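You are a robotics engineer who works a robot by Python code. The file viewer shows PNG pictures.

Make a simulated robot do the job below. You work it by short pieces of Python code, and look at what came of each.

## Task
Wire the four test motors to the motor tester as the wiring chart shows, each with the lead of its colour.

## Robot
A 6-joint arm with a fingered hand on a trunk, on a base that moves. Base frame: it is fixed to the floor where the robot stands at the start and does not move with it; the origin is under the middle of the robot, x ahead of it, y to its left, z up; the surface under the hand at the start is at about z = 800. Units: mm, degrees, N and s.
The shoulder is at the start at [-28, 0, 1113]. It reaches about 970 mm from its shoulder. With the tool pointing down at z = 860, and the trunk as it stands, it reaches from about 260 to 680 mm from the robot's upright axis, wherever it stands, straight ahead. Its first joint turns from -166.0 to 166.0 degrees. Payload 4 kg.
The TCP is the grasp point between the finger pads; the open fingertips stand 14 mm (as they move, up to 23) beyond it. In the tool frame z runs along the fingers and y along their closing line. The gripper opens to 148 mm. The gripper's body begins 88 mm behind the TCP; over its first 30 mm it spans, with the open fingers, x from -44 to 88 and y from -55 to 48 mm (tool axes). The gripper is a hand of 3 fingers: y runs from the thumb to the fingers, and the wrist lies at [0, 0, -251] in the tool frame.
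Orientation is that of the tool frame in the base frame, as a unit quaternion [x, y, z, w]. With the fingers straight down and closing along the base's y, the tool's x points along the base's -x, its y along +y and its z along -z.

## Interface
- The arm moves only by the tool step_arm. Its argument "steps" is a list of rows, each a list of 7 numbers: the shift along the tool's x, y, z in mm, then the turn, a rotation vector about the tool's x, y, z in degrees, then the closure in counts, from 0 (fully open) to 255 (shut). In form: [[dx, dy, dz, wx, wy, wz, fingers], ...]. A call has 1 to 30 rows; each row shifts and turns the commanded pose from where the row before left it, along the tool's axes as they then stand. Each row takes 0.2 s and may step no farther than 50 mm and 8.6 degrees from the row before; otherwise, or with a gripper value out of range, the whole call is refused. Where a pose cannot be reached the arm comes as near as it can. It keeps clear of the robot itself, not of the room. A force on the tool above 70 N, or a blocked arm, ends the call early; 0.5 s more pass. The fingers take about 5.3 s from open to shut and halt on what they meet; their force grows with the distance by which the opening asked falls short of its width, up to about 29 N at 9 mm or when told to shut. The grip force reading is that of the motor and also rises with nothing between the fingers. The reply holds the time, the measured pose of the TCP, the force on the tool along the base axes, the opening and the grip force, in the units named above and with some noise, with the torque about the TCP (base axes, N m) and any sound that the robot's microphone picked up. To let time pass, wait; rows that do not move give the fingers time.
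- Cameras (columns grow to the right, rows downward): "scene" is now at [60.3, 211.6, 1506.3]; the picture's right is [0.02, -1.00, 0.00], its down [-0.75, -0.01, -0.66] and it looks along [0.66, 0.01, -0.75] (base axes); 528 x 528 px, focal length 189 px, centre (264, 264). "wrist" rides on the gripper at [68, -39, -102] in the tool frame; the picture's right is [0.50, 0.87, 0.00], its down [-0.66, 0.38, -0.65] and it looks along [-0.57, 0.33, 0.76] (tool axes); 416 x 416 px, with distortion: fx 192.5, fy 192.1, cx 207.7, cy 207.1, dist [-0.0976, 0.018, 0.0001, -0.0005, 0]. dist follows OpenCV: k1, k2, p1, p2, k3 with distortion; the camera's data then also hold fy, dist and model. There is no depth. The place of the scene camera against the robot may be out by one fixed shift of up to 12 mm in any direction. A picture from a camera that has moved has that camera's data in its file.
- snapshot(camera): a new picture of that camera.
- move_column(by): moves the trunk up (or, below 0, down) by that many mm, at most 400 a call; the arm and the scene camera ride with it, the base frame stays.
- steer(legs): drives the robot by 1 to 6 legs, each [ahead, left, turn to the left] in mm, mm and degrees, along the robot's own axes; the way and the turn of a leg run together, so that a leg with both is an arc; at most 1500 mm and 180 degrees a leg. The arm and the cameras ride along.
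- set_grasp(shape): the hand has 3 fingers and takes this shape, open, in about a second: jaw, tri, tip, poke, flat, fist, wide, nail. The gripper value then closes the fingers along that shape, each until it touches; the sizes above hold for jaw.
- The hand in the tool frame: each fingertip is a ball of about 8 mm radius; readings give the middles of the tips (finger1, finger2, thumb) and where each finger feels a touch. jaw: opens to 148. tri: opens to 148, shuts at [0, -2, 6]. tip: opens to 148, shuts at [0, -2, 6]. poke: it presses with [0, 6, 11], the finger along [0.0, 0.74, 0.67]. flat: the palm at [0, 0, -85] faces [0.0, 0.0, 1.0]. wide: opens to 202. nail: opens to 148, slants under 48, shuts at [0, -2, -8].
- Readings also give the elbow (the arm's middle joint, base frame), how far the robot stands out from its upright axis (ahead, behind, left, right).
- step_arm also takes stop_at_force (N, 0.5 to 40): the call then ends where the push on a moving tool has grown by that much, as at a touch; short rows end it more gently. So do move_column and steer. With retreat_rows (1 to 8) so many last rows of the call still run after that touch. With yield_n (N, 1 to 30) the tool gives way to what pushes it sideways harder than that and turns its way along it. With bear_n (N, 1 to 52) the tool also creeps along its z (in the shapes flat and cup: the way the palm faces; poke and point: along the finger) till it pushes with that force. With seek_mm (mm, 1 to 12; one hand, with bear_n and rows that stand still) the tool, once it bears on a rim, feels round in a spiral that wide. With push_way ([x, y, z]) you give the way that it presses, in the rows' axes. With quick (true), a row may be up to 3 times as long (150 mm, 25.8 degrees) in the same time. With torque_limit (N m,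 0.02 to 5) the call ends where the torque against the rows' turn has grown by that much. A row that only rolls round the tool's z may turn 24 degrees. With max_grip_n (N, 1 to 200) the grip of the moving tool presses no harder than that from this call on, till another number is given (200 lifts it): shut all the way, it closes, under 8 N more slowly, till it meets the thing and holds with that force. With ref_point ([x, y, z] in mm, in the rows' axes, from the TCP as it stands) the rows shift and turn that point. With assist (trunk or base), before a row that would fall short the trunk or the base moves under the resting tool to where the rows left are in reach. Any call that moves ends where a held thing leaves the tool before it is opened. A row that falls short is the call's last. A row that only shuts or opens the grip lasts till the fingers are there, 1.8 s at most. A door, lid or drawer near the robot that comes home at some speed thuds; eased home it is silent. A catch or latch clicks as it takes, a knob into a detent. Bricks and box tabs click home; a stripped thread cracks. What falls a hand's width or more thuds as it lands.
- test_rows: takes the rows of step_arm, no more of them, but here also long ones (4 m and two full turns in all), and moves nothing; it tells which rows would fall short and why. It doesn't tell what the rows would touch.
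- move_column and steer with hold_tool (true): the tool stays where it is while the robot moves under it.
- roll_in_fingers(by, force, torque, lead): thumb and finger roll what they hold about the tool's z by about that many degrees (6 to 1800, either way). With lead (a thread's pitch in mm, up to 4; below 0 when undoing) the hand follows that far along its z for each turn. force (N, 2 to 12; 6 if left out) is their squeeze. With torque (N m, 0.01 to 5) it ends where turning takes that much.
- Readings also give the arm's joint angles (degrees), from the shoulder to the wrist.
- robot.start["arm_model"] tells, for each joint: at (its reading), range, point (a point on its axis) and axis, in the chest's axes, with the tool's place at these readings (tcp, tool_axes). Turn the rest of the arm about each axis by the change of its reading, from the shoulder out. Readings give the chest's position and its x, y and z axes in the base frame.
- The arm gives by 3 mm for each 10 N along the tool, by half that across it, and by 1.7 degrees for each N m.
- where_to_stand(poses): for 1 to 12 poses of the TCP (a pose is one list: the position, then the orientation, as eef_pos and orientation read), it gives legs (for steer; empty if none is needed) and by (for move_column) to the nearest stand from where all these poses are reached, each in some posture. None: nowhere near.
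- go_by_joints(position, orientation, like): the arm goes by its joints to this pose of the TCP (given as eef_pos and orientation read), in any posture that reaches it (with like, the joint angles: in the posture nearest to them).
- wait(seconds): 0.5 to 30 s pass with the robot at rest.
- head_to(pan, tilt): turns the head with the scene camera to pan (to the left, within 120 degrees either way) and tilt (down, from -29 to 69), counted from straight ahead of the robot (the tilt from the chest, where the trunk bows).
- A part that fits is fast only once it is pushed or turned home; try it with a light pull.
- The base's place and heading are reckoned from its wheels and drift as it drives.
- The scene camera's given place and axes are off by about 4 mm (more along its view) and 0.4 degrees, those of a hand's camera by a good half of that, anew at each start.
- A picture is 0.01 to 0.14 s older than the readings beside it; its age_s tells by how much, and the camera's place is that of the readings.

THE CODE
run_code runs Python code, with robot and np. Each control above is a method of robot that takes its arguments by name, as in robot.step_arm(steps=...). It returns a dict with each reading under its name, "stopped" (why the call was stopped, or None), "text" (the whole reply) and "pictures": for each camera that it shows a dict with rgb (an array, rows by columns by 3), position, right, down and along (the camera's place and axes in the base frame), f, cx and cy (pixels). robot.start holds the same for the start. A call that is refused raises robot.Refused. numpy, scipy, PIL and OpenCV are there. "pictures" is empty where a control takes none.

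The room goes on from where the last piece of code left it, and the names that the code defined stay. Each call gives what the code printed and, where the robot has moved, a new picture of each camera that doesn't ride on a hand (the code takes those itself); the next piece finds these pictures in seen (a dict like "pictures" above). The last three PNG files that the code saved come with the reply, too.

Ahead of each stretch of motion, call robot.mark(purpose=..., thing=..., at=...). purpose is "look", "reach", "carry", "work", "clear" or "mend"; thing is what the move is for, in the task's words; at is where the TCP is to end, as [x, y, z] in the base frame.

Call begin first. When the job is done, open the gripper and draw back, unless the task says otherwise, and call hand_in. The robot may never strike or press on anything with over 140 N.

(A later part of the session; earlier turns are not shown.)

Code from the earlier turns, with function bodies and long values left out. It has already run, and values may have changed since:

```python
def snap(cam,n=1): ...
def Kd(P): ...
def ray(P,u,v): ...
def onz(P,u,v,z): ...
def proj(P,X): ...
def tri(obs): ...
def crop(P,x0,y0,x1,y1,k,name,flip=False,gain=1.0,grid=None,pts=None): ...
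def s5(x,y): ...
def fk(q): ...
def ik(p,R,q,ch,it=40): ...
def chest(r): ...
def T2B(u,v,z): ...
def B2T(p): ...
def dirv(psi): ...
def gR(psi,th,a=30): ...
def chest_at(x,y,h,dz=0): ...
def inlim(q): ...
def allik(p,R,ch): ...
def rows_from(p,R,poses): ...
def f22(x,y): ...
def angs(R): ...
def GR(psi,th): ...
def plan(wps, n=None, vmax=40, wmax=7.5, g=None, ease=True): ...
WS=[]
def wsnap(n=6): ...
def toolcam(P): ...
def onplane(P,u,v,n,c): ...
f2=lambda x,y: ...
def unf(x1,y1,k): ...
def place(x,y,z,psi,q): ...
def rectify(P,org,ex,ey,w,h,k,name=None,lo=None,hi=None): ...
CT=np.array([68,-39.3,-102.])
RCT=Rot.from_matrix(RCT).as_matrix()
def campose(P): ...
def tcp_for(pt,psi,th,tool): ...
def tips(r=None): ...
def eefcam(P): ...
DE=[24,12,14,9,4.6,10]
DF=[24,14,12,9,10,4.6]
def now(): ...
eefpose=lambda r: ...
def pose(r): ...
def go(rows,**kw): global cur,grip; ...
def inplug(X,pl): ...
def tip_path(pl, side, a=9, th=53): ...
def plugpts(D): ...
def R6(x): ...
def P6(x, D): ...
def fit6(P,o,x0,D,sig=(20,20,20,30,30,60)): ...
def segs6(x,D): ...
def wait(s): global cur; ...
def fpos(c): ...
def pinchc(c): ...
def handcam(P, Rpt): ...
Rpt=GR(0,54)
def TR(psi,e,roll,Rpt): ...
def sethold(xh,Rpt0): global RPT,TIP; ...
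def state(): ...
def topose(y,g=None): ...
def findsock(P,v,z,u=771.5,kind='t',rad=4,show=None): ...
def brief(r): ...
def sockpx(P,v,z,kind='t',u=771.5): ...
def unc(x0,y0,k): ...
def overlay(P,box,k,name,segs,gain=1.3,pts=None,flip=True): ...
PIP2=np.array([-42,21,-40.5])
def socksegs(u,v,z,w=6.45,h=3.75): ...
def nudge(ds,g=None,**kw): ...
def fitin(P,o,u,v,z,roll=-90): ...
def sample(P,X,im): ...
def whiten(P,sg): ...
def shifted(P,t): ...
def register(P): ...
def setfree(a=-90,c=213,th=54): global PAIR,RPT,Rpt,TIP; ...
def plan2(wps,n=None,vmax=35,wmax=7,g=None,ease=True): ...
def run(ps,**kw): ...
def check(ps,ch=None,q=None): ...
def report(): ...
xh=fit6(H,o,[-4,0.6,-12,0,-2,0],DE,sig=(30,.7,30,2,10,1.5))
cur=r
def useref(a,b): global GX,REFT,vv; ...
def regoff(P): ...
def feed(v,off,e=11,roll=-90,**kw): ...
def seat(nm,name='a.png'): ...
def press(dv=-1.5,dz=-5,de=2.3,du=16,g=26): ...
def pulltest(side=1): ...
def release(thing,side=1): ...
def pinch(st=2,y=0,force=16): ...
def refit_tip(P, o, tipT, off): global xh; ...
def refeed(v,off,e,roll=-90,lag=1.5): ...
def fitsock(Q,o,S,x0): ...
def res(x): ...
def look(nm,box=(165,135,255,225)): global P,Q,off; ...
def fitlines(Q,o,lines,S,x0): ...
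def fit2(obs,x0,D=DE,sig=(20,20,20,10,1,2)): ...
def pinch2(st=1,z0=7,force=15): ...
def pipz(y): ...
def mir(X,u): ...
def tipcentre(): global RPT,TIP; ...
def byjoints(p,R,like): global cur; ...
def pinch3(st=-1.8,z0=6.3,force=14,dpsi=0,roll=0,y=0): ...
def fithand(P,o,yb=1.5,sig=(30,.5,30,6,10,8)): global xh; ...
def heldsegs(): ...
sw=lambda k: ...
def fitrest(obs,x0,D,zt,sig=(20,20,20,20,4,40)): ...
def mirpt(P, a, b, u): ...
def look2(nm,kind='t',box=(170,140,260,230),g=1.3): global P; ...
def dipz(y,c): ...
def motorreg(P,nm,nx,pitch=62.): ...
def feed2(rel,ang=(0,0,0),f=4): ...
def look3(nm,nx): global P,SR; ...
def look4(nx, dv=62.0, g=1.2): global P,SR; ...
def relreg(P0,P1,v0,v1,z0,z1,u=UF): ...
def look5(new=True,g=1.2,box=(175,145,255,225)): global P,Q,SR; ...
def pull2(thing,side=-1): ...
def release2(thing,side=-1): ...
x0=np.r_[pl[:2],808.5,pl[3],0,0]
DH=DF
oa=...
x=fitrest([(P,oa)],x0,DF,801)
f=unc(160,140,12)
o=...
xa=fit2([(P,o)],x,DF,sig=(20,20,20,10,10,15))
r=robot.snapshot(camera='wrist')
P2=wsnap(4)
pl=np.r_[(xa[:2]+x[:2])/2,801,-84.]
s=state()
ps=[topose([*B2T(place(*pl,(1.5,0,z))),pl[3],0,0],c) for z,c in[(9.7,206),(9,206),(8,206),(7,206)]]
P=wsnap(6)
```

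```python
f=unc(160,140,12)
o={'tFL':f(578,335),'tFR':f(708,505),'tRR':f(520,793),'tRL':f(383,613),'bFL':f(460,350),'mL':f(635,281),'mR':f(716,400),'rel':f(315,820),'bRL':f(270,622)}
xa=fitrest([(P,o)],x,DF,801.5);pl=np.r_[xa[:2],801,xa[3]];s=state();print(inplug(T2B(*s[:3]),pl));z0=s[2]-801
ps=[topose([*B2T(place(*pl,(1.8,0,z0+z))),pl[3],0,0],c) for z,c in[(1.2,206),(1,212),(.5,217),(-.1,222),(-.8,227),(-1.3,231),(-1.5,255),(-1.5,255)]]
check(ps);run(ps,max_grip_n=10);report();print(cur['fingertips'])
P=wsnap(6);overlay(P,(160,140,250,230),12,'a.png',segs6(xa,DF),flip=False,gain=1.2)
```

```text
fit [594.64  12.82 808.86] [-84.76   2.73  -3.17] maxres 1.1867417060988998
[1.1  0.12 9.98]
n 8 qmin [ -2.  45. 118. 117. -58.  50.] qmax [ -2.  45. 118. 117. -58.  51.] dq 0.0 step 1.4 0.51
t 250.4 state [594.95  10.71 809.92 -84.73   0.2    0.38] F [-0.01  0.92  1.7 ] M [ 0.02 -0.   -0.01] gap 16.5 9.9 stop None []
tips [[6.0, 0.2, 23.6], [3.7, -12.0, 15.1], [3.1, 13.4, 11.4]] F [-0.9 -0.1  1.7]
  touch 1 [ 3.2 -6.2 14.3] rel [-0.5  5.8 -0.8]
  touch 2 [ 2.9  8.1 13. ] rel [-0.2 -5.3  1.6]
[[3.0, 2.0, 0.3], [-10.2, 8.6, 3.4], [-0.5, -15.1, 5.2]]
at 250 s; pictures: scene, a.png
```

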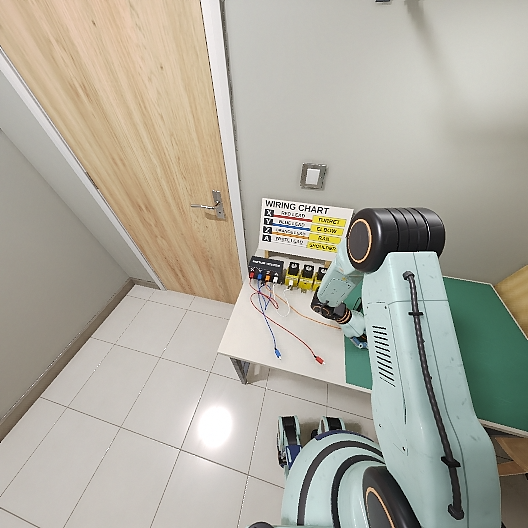

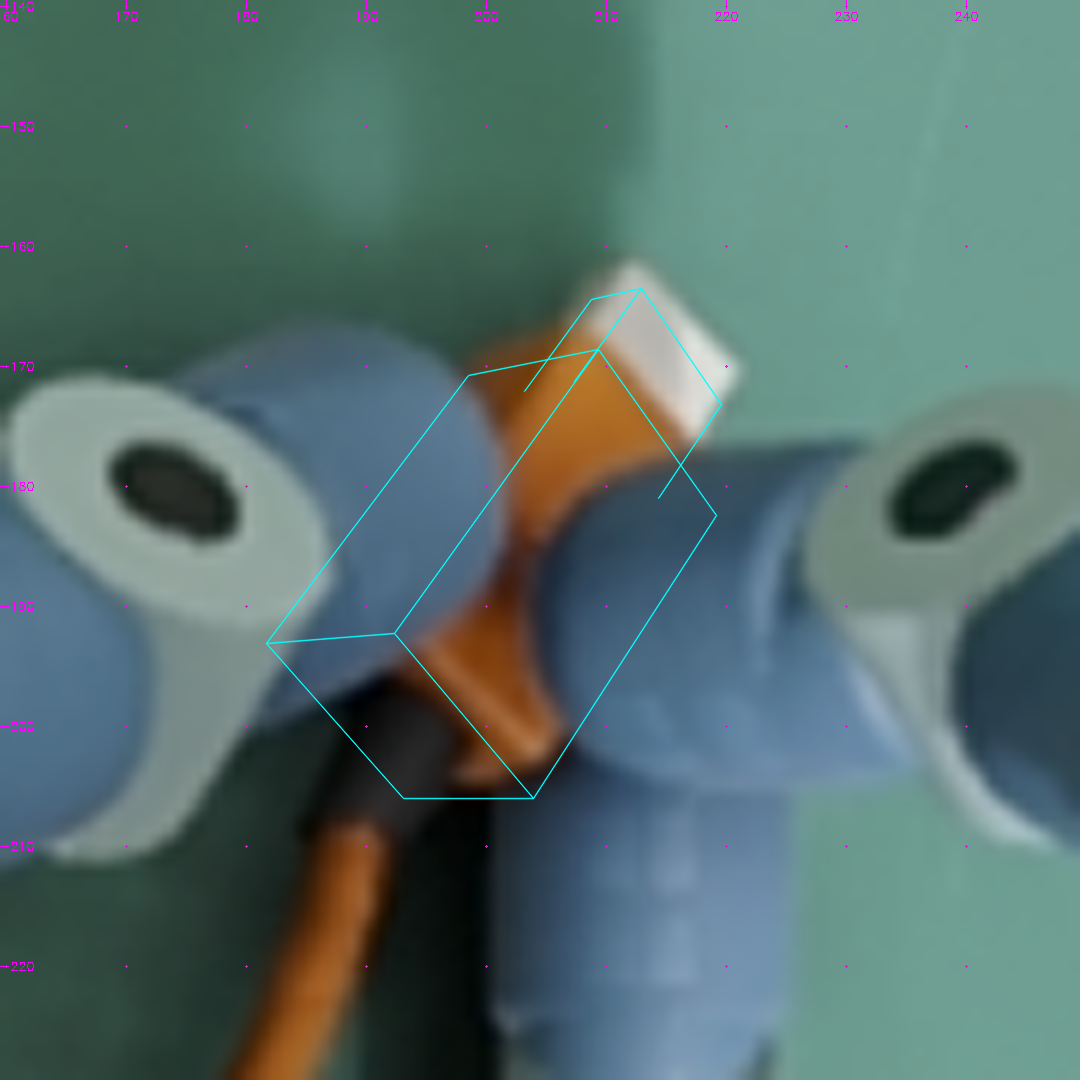

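```python
f=unc(160,140,12)
o={'tFL':f(575,318),'bFL':f(472,352),'mL':f(635,255),'mR':f(745,366),'tRL':f(420,642),'tRR':f(545,768),'rel':f(348,830)}
fithand(P,o,yb=.5);print(state())
overlay(P,(160,140,250,230),12,'a.png',heldsegs(),flip=False,gain=1.4)
def contacts():
    R=R6(xh);b=Rpt@(RCT[:,0]*1.5-RCT[:,1]*.5)
    print('in plug: tips',[(R.T@(Rpt@t+b-xh[:3])).round(1).tolist() for t in cur['fingertips']],'touch',[(R.T@(Rpt@t+b-xh[:3])).round(1).tolist() if t else None for t in cur.get('touch') or []])
contacts()
```

```text
fit [ -2.29  -0.76 -12.16   4.05   2.34  -6.51] sd [0.43 0.43 0.69 0.53 0.66 1.27] maxres 1.6262827660938797
tips [[2.4, -0.2, 2.7], [0.1, -12.5, -5.7], [-0.5, 12.8, -9.5]] touch [None, [-0.4, -6.7, -6.5], [-0.7, 7.5, -7.9]]
[592.76 -21.35 808.23 -80.67   2.52  -6.11]
in plug: tips [[5.1, -2.1, 16.0], [2.3, -13.2, 6.2], [3.7, 12.4, 5.3]] touch [None, [2.3, -7.3, 6.0], [3.1, 7.0, 6.3]]
at 250 s; pictures: a.png
```

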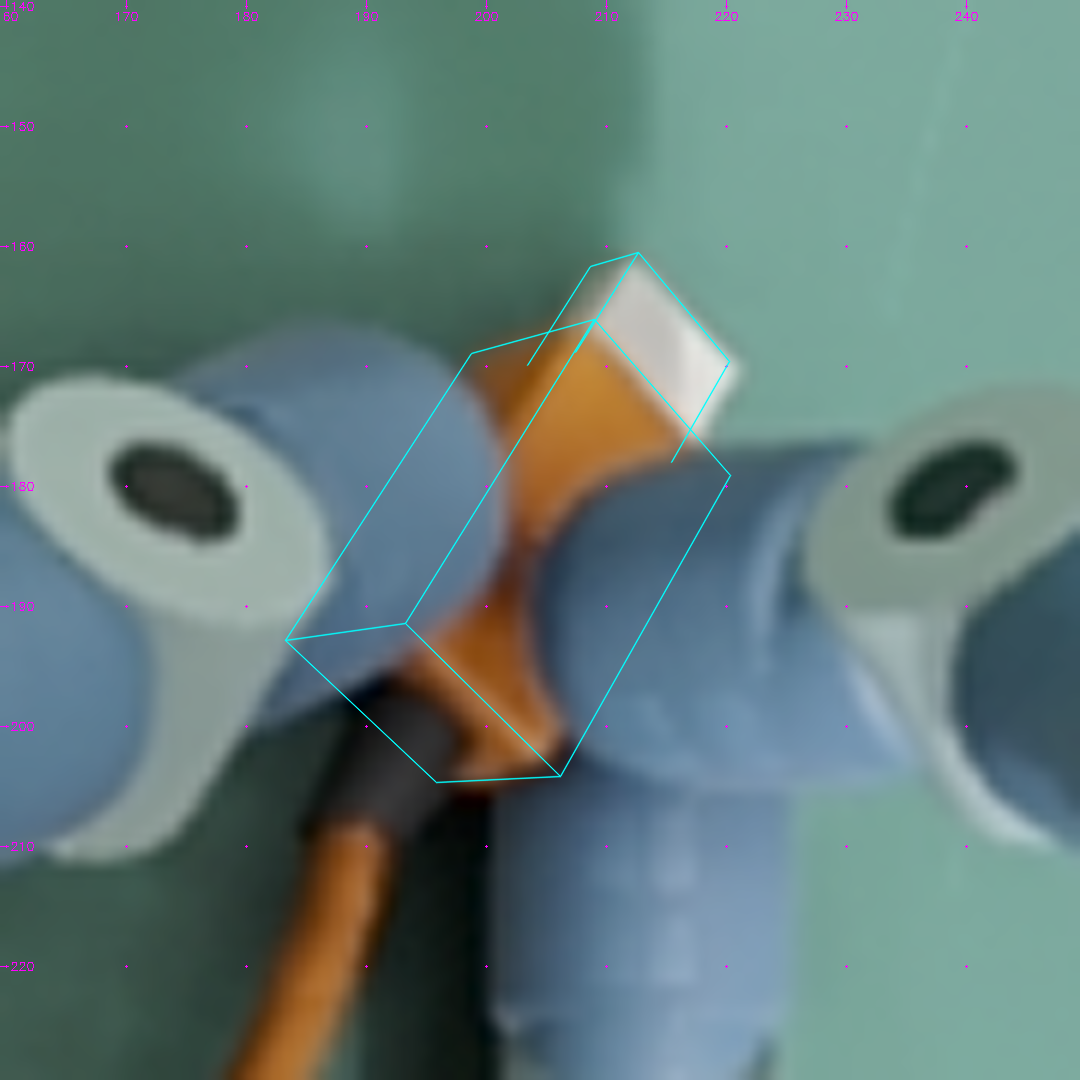

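```python
s=state();psi=-90.;dT=np.array([np.cos(np.radians(psi-12)),np.sin(np.radians(psi-12)),0])
rearT=np.array([565,105.2,0]);tg=np.r_[(rearT+33*dT)[:2],s[2]+.3,psi,1.5,-3]
ps=plan2([s+[-1,2,7,0,0,0],(s+tg)/2+[0,0,14,0,0,0],tg+[0,-2,6,0,0,0],tg],g=255,vmax=18);check(ps)
robot.mark(purpose='carry',thing="orange lead plug (to the mat's edge for a deeper grip)",at=ps[-1][0].tolist())
run(ps,max_grip_n=8)
P=wsnap(6);overlay(P,(150,130,260,240),10,'a.png',heldsegs(),flip=False,gain=1.3)
overlay(P,(0,0,416,416),2.5,'b.png',[],flip=False,gain=1.1)
```

```text
n 9 qmin [-14.  43. 112. 117. -65.  51.] qmax [ -2.  47. 119. 134. -58.  55.] dq 3.0 step 15.5 1.82
t 252.7 state [556.45  73.24 808.43 -89.89   1.41  -3.43] F [-0.13  0.84  2.5 ] M [0.04 0.01 0.  ] gap 14.7 7.8 stop None []
at 253 s; pictures: scene, a.png, b.png
```

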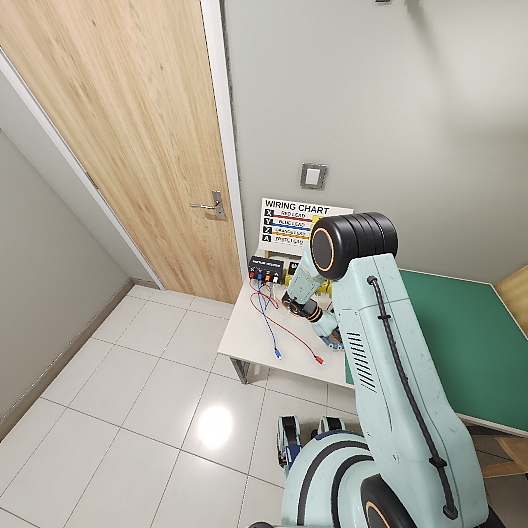

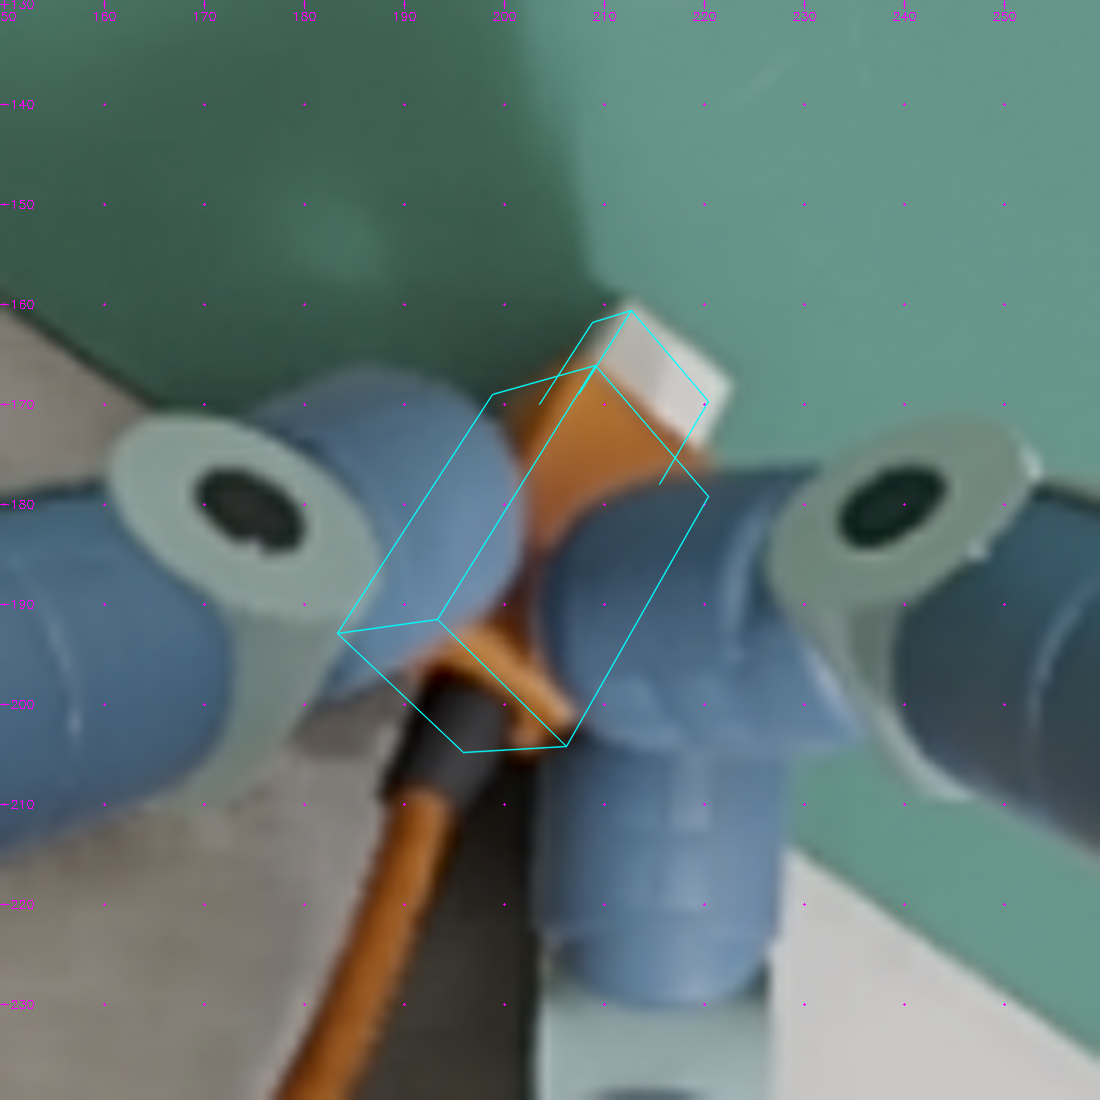

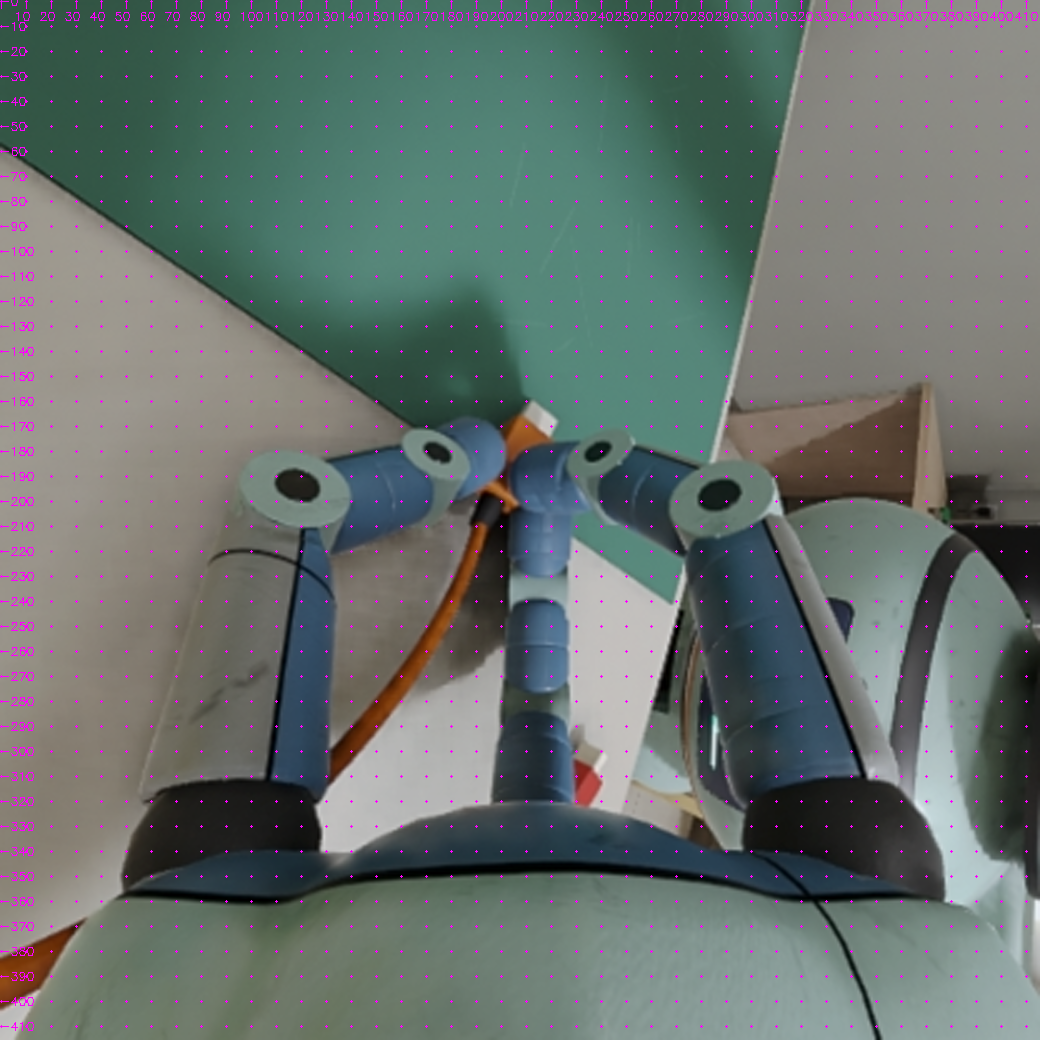

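```python
g=unc(0,0,2.5);print('mat edge',[B2T(onz(P,*g(*q),801.3)).round(1) for q in[(300,348),(410,425),(575,535),(670,602)]])
p,R=pose(cur);print([B2T(p+R@t).round(1) if t else None for t in cur['touch']],[B2T(t).round(1) for t in tips()])
setfree(30,210);s=state();print(s)
robot.mark(purpose='reach',thing='orange lead plug (deeper grip)',at=(p+[0,0,-3]).tolist())
run([topose(s+np.r_[d],g) for d,g in[((0,0,0,0,0,0),222),((0,.5,.8,0,-3,-1.5),214),((0,1,1,0,-7,-3),210),((0,1,1,0,-10,-3),210)]])
P=wsnap(6);overlay(P,(160,140,250,230),12,'a.png',[],flip=False,gain=1.3);print(cur['fingertips'],cur.get('touch'),[B2T(t).round(1) for t in tips()])
```

```text
mat edge [array([622.8,  96.9, 801.3]), array([590. ,  97.4, 801.3]), array([514.8,  96.5, 801.3]), array([437.5,  97.1, 801.3])]
[None, array([555.6, 103.5, 816.1]), array([570.8, 100.1, 812.9])] [array([561.7, 100.7, 825.5]), array([549.6, 104.5, 816.5]), array([575.7, 100.1, 812.7])]
[563.75 104.55 809.53 -94.06  -0.71   3.13]
t 254.5 state [565.58 104.08 809.89 -94.33 -10.93   0.56] F [ 0.17 -0.14  0.6 ] M [ 0.   -0.03  0.  ] gap 25.3 0.1 stop None []
[[17.6, 9.6, 6.4], [-17.6, 10.4, 5.6], [-0.1, -20.5, 5.9]] None [array([562. ,  91.1, 837.3]), array([548.5, 109. , 810.2]), array([582.5,  99. , 810.2])]
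at 255 s; pictures: scene, a.png
```

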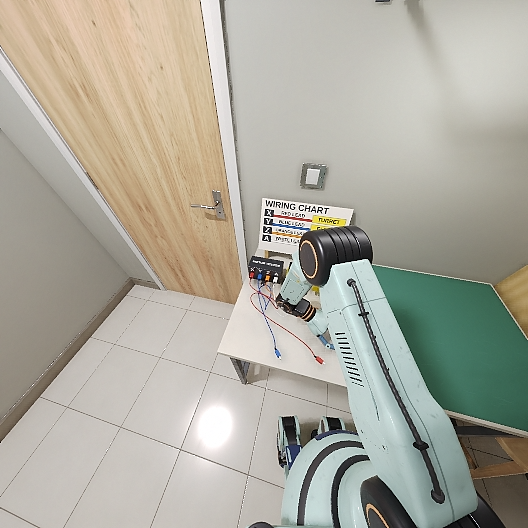

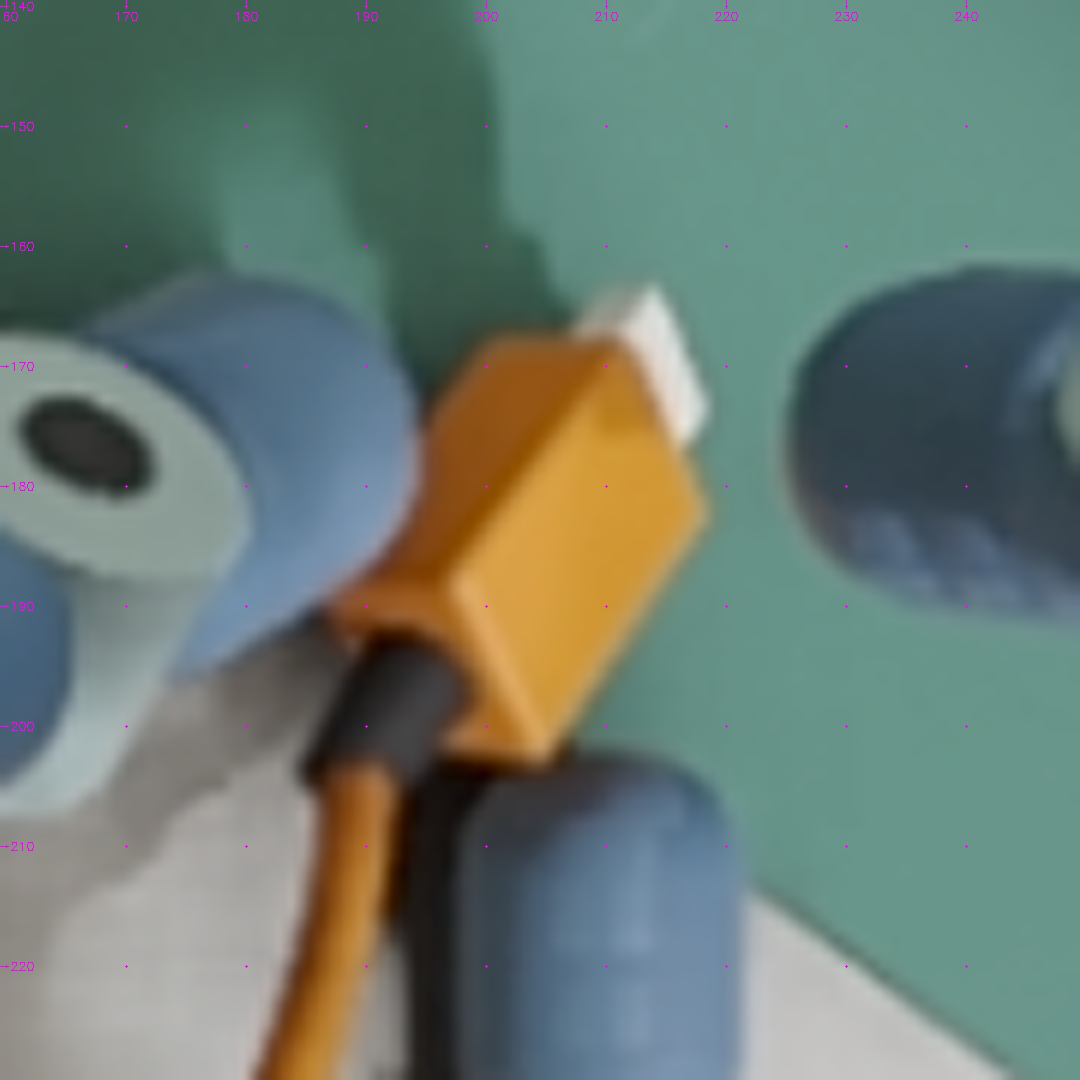

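```python
f=unc(160,140,12)
o={'tFL':f(618,335),'tFR':f(713,515),'tRR':f(543,773),'tRL':f(455,582),'bFL':f(490,340),'mL':f(653,282),'mR':f(711,412),'rel':f(355,778),'bRL':f(320,600)}
x0=np.r_[T2B(565,105,808),-90,0,0]
xa=fit2([(P,o)],x0,DF,sig=(20,20,20,10,10,15));print(min(v[2] for v in P6(xa,DF).values()));xb=fitrest([(P,o)],x0,DF,801)
print('edge',[B2T(onz(P,*f(*q),801.3)).round(1) for q in[(755,888),(1010,1065)]])
```

```text
fit [561.32 100.29 805.59] [-97.32  -3.59   6.43] sd [0.92 0.98 1.16 0.57 0.8  1.07] maxres 1.3947218470347025
798.8596352391985
fit [563.2  101.59 807.6 ] [-97.98  -2.45   6.39] maxres 1.3838030055748618
edge [array([518.5,  96.2, 801.3]), array([476. ,  95.3, 801.3])]
at 255 s; pictures: none, as the robot has not moved
```

```python
pl=np.r_[(xa[:2]+xb[:2])/2,801,-97.5];s=state();z0=s[2]-801
ps=[topose([*B2T(place(*pl,(2,0,z0+z))),s[3]+(pl[3]-s[3])*a,-11,0],c) for z,c,a in[(.8,212,.6),(.8,218,1),(.3,224,1),(-.4,230,1),(-.6,255,1)]]
check(ps);run(ps,max_grip_n=6);report();print(cur['fingertips'])
P=wsnap(6);overlay(P,(160,140,250,230),12,'a.png',segs6(xb,DF),flip=False,gain=1.2)
```

```text
n 5 qmin [-14.  54. 104. 137. -76.  51.] qmax [-14.  54. 105. 138. -76.  52.] dq 1.0 step 6.4 2.08
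t 256.2 state [560.93 100.2  809.66 -97.25 -10.66  -0.15] F [-0.49  0.1   0.3 ] M [0.01 0.01 0.  ] gap 18.3 6.2 stop None []
tips [[5.3, -0.9, 26.5], [1.8, -14.5, 14.4], [2.2, 12.6, 11.3]] F [ 0.1 -0.5  0.3]
  touch 1 [ 2.2 -9.2 13.9] rel [ 0.4  5.3 -0.5]
  touch 2 [ 2.2  7.1 12.5] rel [-0.1 -5.5  1.2]
[[6.4, 3.6, 1.9], [-11.2, 9.1, 3.9], [0.2, -15.6, 5.7]]
at 256 s; pictures: scene, a.png
```

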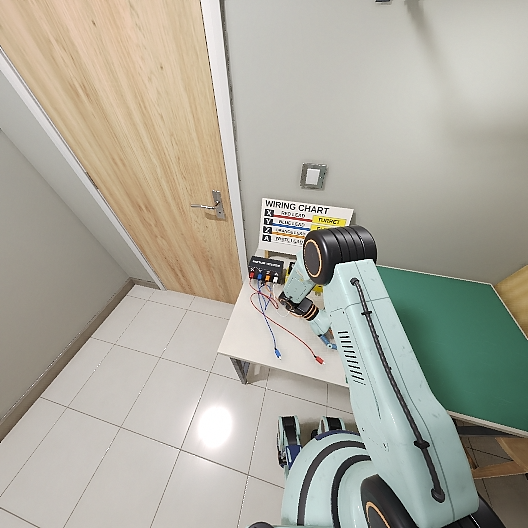

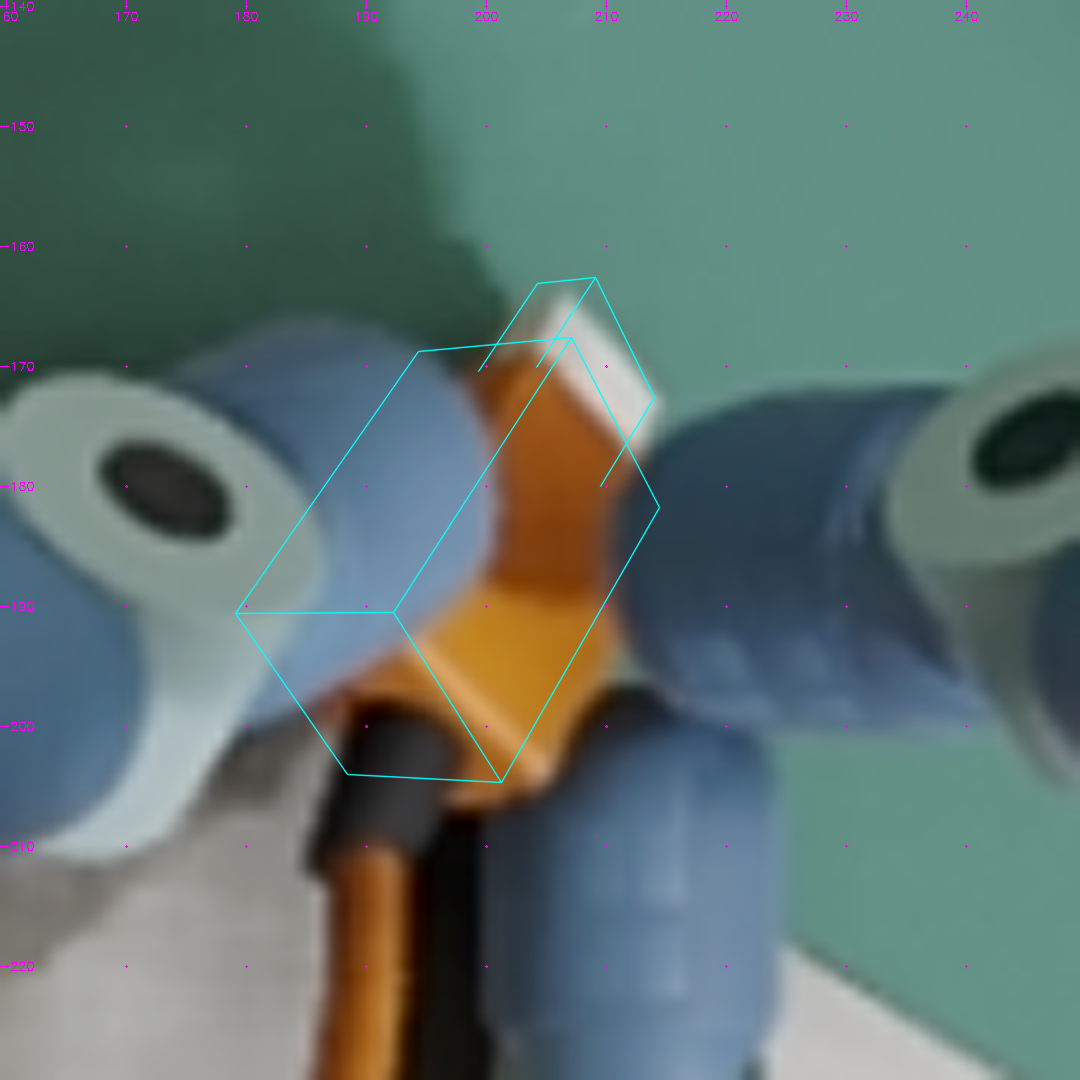

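```python
f=unc(160,140,12)
o={'tFL':f(523,350),'mL':f(567,292),'mR':f(664,402),'tRL':f(408,642),'tRR':f(543,785),'rel':f(368,850)}
fithand(P,o,yb=.5,sig=(30,.5,30,6,20,8));contacts();s=state();print(s)
psi=-80.;dT=np.array([np.cos(np.radians(psi-12)),np.sin(np.radians(psi-12)),0])
tg=np.r_[(np.array([590,107.3,0])+33*dT)[:2],807.3,psi,0,-3]
ps=plan2([s+[2,3,6,1,0,0],tg+[-4,24,7,0,0,0],tg+[0,8,4,0,0,0],tg],g=255,vmax=11,wmax=5);check(ps)
for p_,R_,g_ in ps[-3:]: print([B2T(p_+R_@t).round(1) for t in cur['fingertips']])
robot.mark(purpose='carry',thing="orange lead plug (to the mat's edge for a deeper grip)",at=ps[-1][0].tolist())
```

```text
fit [ -4.2   -0.67 -11.31   2.2   13.97  -7.54] sd [0.43 0.45 0.72 0.53 0.6  1.42] maxres 1.4451496079776405
tips [[5.9, 0.1, 4.8], [0.1, -13.5, -6.5], [0.1, 13.6, -9.5]] touch [None, [0.5, -8.2, -7.0], [0.2, 8.1, -8.4]]
in plug: tips [[6.7, -2.6, 19.2], [3.4, -14.2, 5.1], [5.1, 13.0, 5.9]] touch [None, [4.0, -9.0, 5.3], [4.8, 7.3, 6.3]]
[551.5   71.55 807.85 -95.14   3.33  -8.1 ]
n 9 qmin [-21.  53. 105. 124. -77.  51.] qmax [-14.  55. 108. 138. -75.  59.] dq 3.0 step 10.3 4.31
[array([588.7, 111.2, 829.8]), array([576.5, 115. , 816.4]), array([603.6, 112.3, 815.8])]
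[array([588.7, 104.6, 827.2]), array([576.5, 108.3, 813.7]), array([603.7, 105.6, 813.2])]
[array([588.7, 101.5, 825.4]), array([576.5, 105.2, 811.9]), array([603.7, 102.5, 811.3])]
at 256 s; pictures: none, as the robot has not moved
```

```python
tg[1]+=1;tg[2]=807.8
ps=plan2([s+[2,3,6,1,0,0],tg+[-4,24,7,0,0,0],tg+[0,8,4,0,0,0],tg],g=255,vmax=11,wmax=5)
ps+=[(ps[-1][0],ps[-1][1],255),(ps[-1][0],ps[-1][1],211)]
run(ps)
P=wsnap(6);overlay(P,(160,140,250,230),12,'a.png',heldsegs(),flip=False,gain=1.3);print(cur['fingertips'],cur.get('touch'),[B2T(t).round(1) for t in tips()])
```

```text
t 259.5 state [589.7   76.   809.39 -79.85  -0.21  -3.43] F [ 1.09 -0.67  3.44] M [ 0.08  0.14 -0.01] gap 25.2 0.0 stop None []
[[18.3, 10.7, 6.1], [-14.4, 10.4, 5.4], [-0.2, -20.7, 5.8]] [None, [-35.9, 15.8, -6.9], None] [array([587.9,  94.2, 838.6]), array([574.8, 106.5, 811.2]), array([609. , 104.9, 810.8])]
at 260 s; pictures: scene, a.png
```

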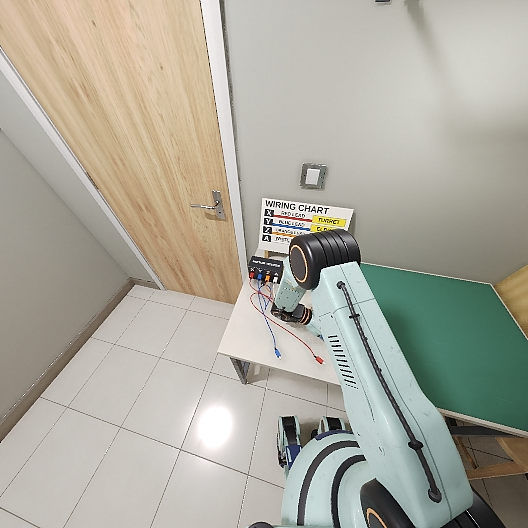

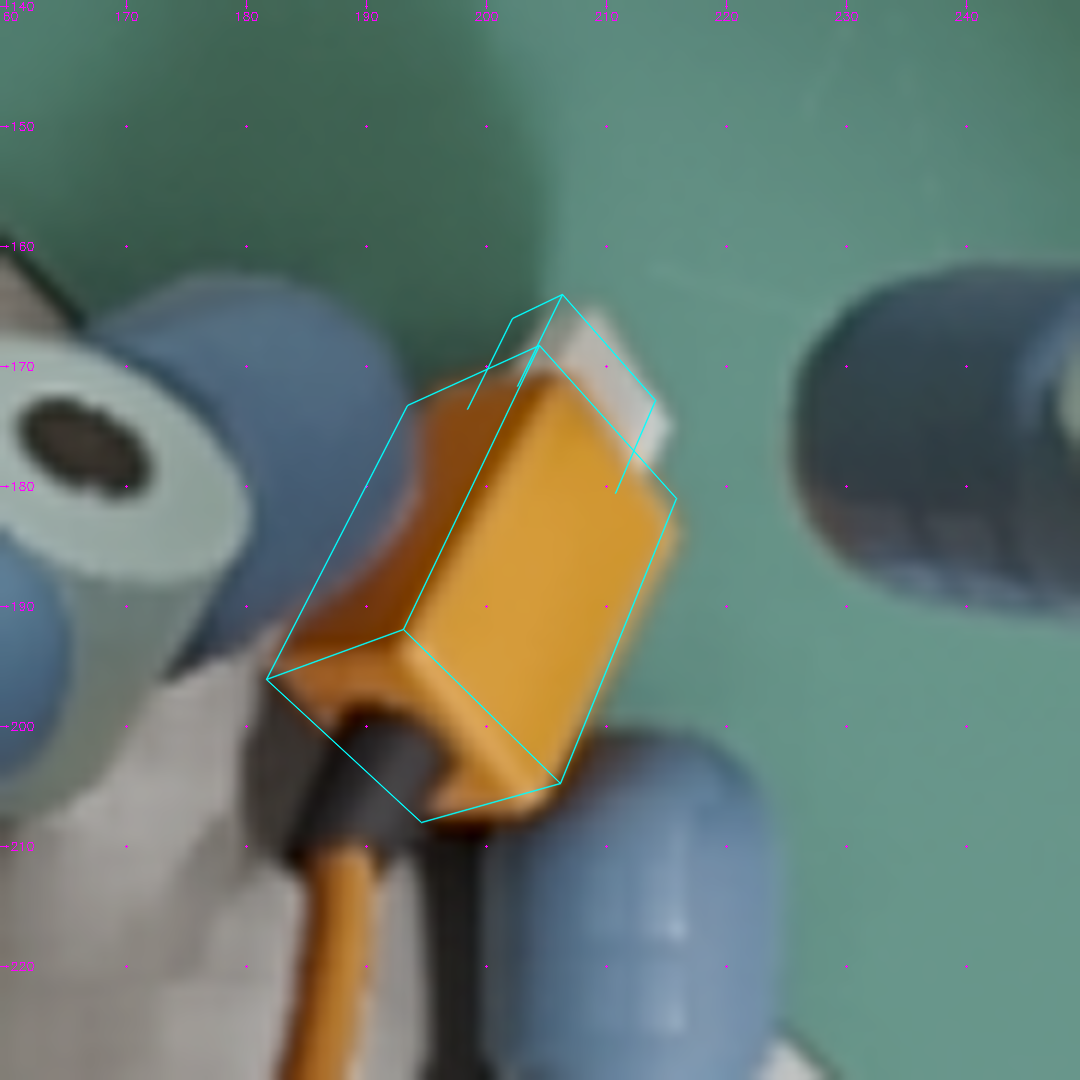

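```python
import inspect
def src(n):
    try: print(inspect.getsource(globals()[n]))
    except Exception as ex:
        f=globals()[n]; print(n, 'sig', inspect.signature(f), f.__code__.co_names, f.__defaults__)
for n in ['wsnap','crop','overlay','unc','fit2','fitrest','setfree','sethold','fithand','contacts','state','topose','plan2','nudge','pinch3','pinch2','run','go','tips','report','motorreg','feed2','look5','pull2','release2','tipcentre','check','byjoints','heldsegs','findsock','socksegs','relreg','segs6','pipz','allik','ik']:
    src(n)
print(DF,DE,DH)
```

```text
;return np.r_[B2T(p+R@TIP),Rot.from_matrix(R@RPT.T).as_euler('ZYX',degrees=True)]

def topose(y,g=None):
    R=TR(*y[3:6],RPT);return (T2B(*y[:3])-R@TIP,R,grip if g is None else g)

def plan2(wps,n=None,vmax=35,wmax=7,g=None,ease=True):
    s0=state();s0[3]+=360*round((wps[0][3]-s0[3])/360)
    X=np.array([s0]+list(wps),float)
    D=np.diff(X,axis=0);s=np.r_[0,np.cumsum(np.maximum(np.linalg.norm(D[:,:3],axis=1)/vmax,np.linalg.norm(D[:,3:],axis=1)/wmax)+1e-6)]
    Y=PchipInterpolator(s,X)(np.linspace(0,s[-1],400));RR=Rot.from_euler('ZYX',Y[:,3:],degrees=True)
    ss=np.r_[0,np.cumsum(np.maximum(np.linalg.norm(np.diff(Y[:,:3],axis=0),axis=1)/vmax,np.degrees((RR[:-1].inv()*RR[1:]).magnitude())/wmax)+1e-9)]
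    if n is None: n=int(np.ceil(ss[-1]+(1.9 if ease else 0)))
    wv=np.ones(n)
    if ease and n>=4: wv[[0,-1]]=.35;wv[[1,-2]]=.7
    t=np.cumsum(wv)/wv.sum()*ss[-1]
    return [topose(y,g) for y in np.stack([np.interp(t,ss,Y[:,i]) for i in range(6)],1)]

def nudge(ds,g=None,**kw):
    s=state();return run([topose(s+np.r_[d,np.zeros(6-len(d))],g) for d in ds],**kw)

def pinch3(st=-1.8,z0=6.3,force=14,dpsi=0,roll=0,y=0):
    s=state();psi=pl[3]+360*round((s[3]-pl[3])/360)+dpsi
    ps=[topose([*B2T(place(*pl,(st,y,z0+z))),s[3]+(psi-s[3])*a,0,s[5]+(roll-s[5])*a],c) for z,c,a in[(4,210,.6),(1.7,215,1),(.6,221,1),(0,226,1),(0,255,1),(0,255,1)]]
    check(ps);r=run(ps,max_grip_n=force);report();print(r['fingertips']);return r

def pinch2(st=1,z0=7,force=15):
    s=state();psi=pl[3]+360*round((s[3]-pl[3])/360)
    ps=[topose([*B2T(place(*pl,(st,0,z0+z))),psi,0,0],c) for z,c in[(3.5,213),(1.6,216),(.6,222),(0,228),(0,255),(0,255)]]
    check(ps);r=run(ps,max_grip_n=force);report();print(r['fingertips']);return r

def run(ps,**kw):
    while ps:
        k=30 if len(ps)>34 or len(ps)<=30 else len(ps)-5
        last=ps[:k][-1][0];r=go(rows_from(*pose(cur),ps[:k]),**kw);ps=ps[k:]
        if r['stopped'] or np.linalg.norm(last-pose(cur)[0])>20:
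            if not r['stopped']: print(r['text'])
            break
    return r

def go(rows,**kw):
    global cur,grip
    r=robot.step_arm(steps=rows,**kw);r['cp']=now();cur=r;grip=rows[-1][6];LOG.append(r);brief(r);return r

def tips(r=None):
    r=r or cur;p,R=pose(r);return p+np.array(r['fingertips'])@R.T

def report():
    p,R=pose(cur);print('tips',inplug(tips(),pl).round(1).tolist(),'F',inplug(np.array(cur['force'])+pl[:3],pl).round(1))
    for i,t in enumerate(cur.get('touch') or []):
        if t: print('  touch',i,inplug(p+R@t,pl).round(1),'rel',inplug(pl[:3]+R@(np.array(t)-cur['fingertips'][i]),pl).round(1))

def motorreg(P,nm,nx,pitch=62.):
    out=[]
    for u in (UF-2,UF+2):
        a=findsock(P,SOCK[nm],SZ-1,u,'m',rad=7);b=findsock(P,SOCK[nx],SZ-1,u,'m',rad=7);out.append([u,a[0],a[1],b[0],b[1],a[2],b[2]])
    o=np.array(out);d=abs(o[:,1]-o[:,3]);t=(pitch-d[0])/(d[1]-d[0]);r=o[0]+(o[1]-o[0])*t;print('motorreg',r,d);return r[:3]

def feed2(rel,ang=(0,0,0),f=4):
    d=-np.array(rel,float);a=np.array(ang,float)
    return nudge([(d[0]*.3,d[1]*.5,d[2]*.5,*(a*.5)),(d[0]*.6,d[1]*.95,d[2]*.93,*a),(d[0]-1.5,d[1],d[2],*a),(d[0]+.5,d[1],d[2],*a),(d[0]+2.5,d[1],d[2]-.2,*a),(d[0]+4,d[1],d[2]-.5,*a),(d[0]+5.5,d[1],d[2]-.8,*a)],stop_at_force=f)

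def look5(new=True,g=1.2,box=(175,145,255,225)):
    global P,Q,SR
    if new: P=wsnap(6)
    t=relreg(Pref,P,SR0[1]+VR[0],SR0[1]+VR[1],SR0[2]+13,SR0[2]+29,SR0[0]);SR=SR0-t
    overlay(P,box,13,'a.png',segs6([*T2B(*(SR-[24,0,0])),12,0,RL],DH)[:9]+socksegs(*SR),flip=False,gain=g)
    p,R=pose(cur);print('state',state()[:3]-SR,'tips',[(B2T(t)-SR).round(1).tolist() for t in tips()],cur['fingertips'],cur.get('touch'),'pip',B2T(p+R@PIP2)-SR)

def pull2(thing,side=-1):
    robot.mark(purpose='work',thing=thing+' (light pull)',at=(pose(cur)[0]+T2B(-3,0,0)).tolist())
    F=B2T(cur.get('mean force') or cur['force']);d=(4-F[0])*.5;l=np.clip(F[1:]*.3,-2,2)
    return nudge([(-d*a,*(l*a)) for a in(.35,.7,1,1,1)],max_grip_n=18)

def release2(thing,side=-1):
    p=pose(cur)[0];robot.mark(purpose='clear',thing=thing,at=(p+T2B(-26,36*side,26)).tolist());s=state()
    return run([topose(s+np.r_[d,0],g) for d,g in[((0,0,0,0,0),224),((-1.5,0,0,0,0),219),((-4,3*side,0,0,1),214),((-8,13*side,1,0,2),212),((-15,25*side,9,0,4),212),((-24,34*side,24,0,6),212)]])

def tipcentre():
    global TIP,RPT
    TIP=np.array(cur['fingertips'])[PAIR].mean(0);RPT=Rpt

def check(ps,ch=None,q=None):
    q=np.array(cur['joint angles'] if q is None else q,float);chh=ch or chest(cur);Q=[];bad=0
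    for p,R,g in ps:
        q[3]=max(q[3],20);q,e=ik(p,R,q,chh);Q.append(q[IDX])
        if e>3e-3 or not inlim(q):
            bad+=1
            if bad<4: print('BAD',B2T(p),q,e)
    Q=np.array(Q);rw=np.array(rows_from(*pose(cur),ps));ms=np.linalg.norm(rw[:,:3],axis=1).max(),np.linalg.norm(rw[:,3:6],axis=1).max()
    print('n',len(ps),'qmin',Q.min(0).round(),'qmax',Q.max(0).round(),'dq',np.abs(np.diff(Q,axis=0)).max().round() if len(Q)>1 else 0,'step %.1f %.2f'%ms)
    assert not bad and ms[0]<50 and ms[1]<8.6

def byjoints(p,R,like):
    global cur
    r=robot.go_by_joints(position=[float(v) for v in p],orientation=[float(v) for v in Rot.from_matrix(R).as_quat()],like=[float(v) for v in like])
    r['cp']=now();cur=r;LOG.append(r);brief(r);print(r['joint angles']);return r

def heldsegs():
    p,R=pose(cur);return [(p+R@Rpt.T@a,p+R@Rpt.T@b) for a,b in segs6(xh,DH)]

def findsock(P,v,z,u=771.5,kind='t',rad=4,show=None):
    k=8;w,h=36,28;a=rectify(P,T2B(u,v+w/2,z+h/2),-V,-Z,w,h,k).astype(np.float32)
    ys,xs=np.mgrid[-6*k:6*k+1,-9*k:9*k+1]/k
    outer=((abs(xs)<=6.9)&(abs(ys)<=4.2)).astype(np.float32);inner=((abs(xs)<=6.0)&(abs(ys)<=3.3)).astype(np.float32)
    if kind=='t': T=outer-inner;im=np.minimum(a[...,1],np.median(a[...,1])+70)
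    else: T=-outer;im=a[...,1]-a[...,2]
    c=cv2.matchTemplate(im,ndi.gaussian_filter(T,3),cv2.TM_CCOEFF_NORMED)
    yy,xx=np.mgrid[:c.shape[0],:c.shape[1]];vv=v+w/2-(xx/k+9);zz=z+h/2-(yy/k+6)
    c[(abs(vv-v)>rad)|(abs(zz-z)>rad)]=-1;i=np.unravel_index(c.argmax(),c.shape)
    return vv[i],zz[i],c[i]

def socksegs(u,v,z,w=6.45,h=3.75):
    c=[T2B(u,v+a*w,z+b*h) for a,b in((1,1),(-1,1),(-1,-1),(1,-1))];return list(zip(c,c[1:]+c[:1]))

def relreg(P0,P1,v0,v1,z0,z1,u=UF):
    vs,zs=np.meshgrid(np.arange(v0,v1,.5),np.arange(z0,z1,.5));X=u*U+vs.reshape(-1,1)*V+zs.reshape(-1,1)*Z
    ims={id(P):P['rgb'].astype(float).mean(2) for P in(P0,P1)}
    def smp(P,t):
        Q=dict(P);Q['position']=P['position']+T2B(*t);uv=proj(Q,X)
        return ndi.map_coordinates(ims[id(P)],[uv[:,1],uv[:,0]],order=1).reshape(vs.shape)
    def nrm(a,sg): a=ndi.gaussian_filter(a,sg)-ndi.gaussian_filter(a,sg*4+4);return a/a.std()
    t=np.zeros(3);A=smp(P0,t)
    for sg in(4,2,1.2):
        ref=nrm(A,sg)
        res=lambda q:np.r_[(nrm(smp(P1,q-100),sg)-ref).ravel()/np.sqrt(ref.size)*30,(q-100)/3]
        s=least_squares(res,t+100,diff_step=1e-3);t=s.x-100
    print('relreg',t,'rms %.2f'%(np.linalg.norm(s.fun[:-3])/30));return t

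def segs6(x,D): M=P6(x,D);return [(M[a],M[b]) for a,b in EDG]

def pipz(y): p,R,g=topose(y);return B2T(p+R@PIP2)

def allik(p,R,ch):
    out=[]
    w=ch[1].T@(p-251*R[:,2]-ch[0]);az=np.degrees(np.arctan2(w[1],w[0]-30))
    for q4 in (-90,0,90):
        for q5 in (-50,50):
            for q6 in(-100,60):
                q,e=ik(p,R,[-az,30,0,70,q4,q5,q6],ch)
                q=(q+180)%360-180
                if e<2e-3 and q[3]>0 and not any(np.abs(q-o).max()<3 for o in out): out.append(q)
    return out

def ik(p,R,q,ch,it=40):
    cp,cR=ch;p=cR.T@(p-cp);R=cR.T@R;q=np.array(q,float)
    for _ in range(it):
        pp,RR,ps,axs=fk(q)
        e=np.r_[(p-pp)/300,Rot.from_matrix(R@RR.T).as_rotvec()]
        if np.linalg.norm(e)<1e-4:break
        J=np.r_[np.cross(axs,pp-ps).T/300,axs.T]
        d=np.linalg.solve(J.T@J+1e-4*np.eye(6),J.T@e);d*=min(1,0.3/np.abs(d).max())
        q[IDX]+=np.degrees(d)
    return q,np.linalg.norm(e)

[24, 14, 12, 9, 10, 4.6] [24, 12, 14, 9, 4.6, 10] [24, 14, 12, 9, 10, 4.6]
at 260 s; pictures: none, as the robot has not moved
```

```python
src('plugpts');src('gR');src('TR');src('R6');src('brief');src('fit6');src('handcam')
P=WS[-1];f=unc(160,140,12)
o={'tFL':f(553,372),'tFR':f(685,535),'tRR':f(530,822),'tRL':f(402,652),'bRL':f(265,680),'mL':f(597,310),'mR':f(677,425),'rel':f(345,853)}
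x=fitrest([(P,o)],np.r_[T2B(590,108.5,807),-81,0,0],DF,801)
overlay(P,(160,140,240,220),12,'a.png',segs6(x,DF),flip=False)
crop(P,0,0,416,416,2,'b.png',gain=1.2)
setfree(30,210);print(state(),cur['joint angles'],[B2T(t) for t in tips()])
print(CT,RCT,PIP2)
```

```text
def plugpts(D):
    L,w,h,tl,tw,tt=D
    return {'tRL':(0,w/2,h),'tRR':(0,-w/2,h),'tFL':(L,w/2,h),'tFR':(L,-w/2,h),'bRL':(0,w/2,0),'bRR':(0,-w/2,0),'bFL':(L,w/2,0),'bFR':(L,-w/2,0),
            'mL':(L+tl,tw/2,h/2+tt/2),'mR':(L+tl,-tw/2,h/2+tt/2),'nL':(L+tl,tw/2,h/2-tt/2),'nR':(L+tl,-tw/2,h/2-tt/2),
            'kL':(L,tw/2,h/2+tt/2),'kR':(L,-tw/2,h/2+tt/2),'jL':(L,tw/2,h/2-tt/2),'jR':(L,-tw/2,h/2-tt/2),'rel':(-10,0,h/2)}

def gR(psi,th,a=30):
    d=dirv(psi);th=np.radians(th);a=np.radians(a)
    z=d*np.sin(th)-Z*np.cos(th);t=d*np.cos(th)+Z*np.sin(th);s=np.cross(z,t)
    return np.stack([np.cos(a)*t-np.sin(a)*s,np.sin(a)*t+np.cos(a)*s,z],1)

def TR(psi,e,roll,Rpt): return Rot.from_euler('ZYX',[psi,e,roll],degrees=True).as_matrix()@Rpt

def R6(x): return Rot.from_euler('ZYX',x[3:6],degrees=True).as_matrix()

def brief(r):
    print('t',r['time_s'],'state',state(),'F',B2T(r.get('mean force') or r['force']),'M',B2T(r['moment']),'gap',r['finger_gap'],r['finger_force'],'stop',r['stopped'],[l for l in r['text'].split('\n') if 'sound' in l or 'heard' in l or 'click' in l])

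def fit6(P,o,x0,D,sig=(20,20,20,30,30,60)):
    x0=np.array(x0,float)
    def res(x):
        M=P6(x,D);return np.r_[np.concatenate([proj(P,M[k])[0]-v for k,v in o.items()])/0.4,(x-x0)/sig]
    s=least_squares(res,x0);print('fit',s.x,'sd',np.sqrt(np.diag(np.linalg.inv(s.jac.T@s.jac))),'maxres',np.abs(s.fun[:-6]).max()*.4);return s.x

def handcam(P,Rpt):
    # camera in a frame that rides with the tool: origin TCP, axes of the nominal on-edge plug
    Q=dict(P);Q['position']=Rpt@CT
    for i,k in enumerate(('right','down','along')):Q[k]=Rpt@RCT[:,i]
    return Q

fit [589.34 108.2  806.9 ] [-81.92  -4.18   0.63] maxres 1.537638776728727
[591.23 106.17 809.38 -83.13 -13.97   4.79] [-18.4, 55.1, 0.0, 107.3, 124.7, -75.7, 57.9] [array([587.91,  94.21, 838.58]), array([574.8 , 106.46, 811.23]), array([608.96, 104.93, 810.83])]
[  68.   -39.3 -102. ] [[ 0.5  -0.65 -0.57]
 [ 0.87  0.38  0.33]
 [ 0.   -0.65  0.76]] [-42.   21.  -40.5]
at 260 s; pictures: a.png, b.png
```

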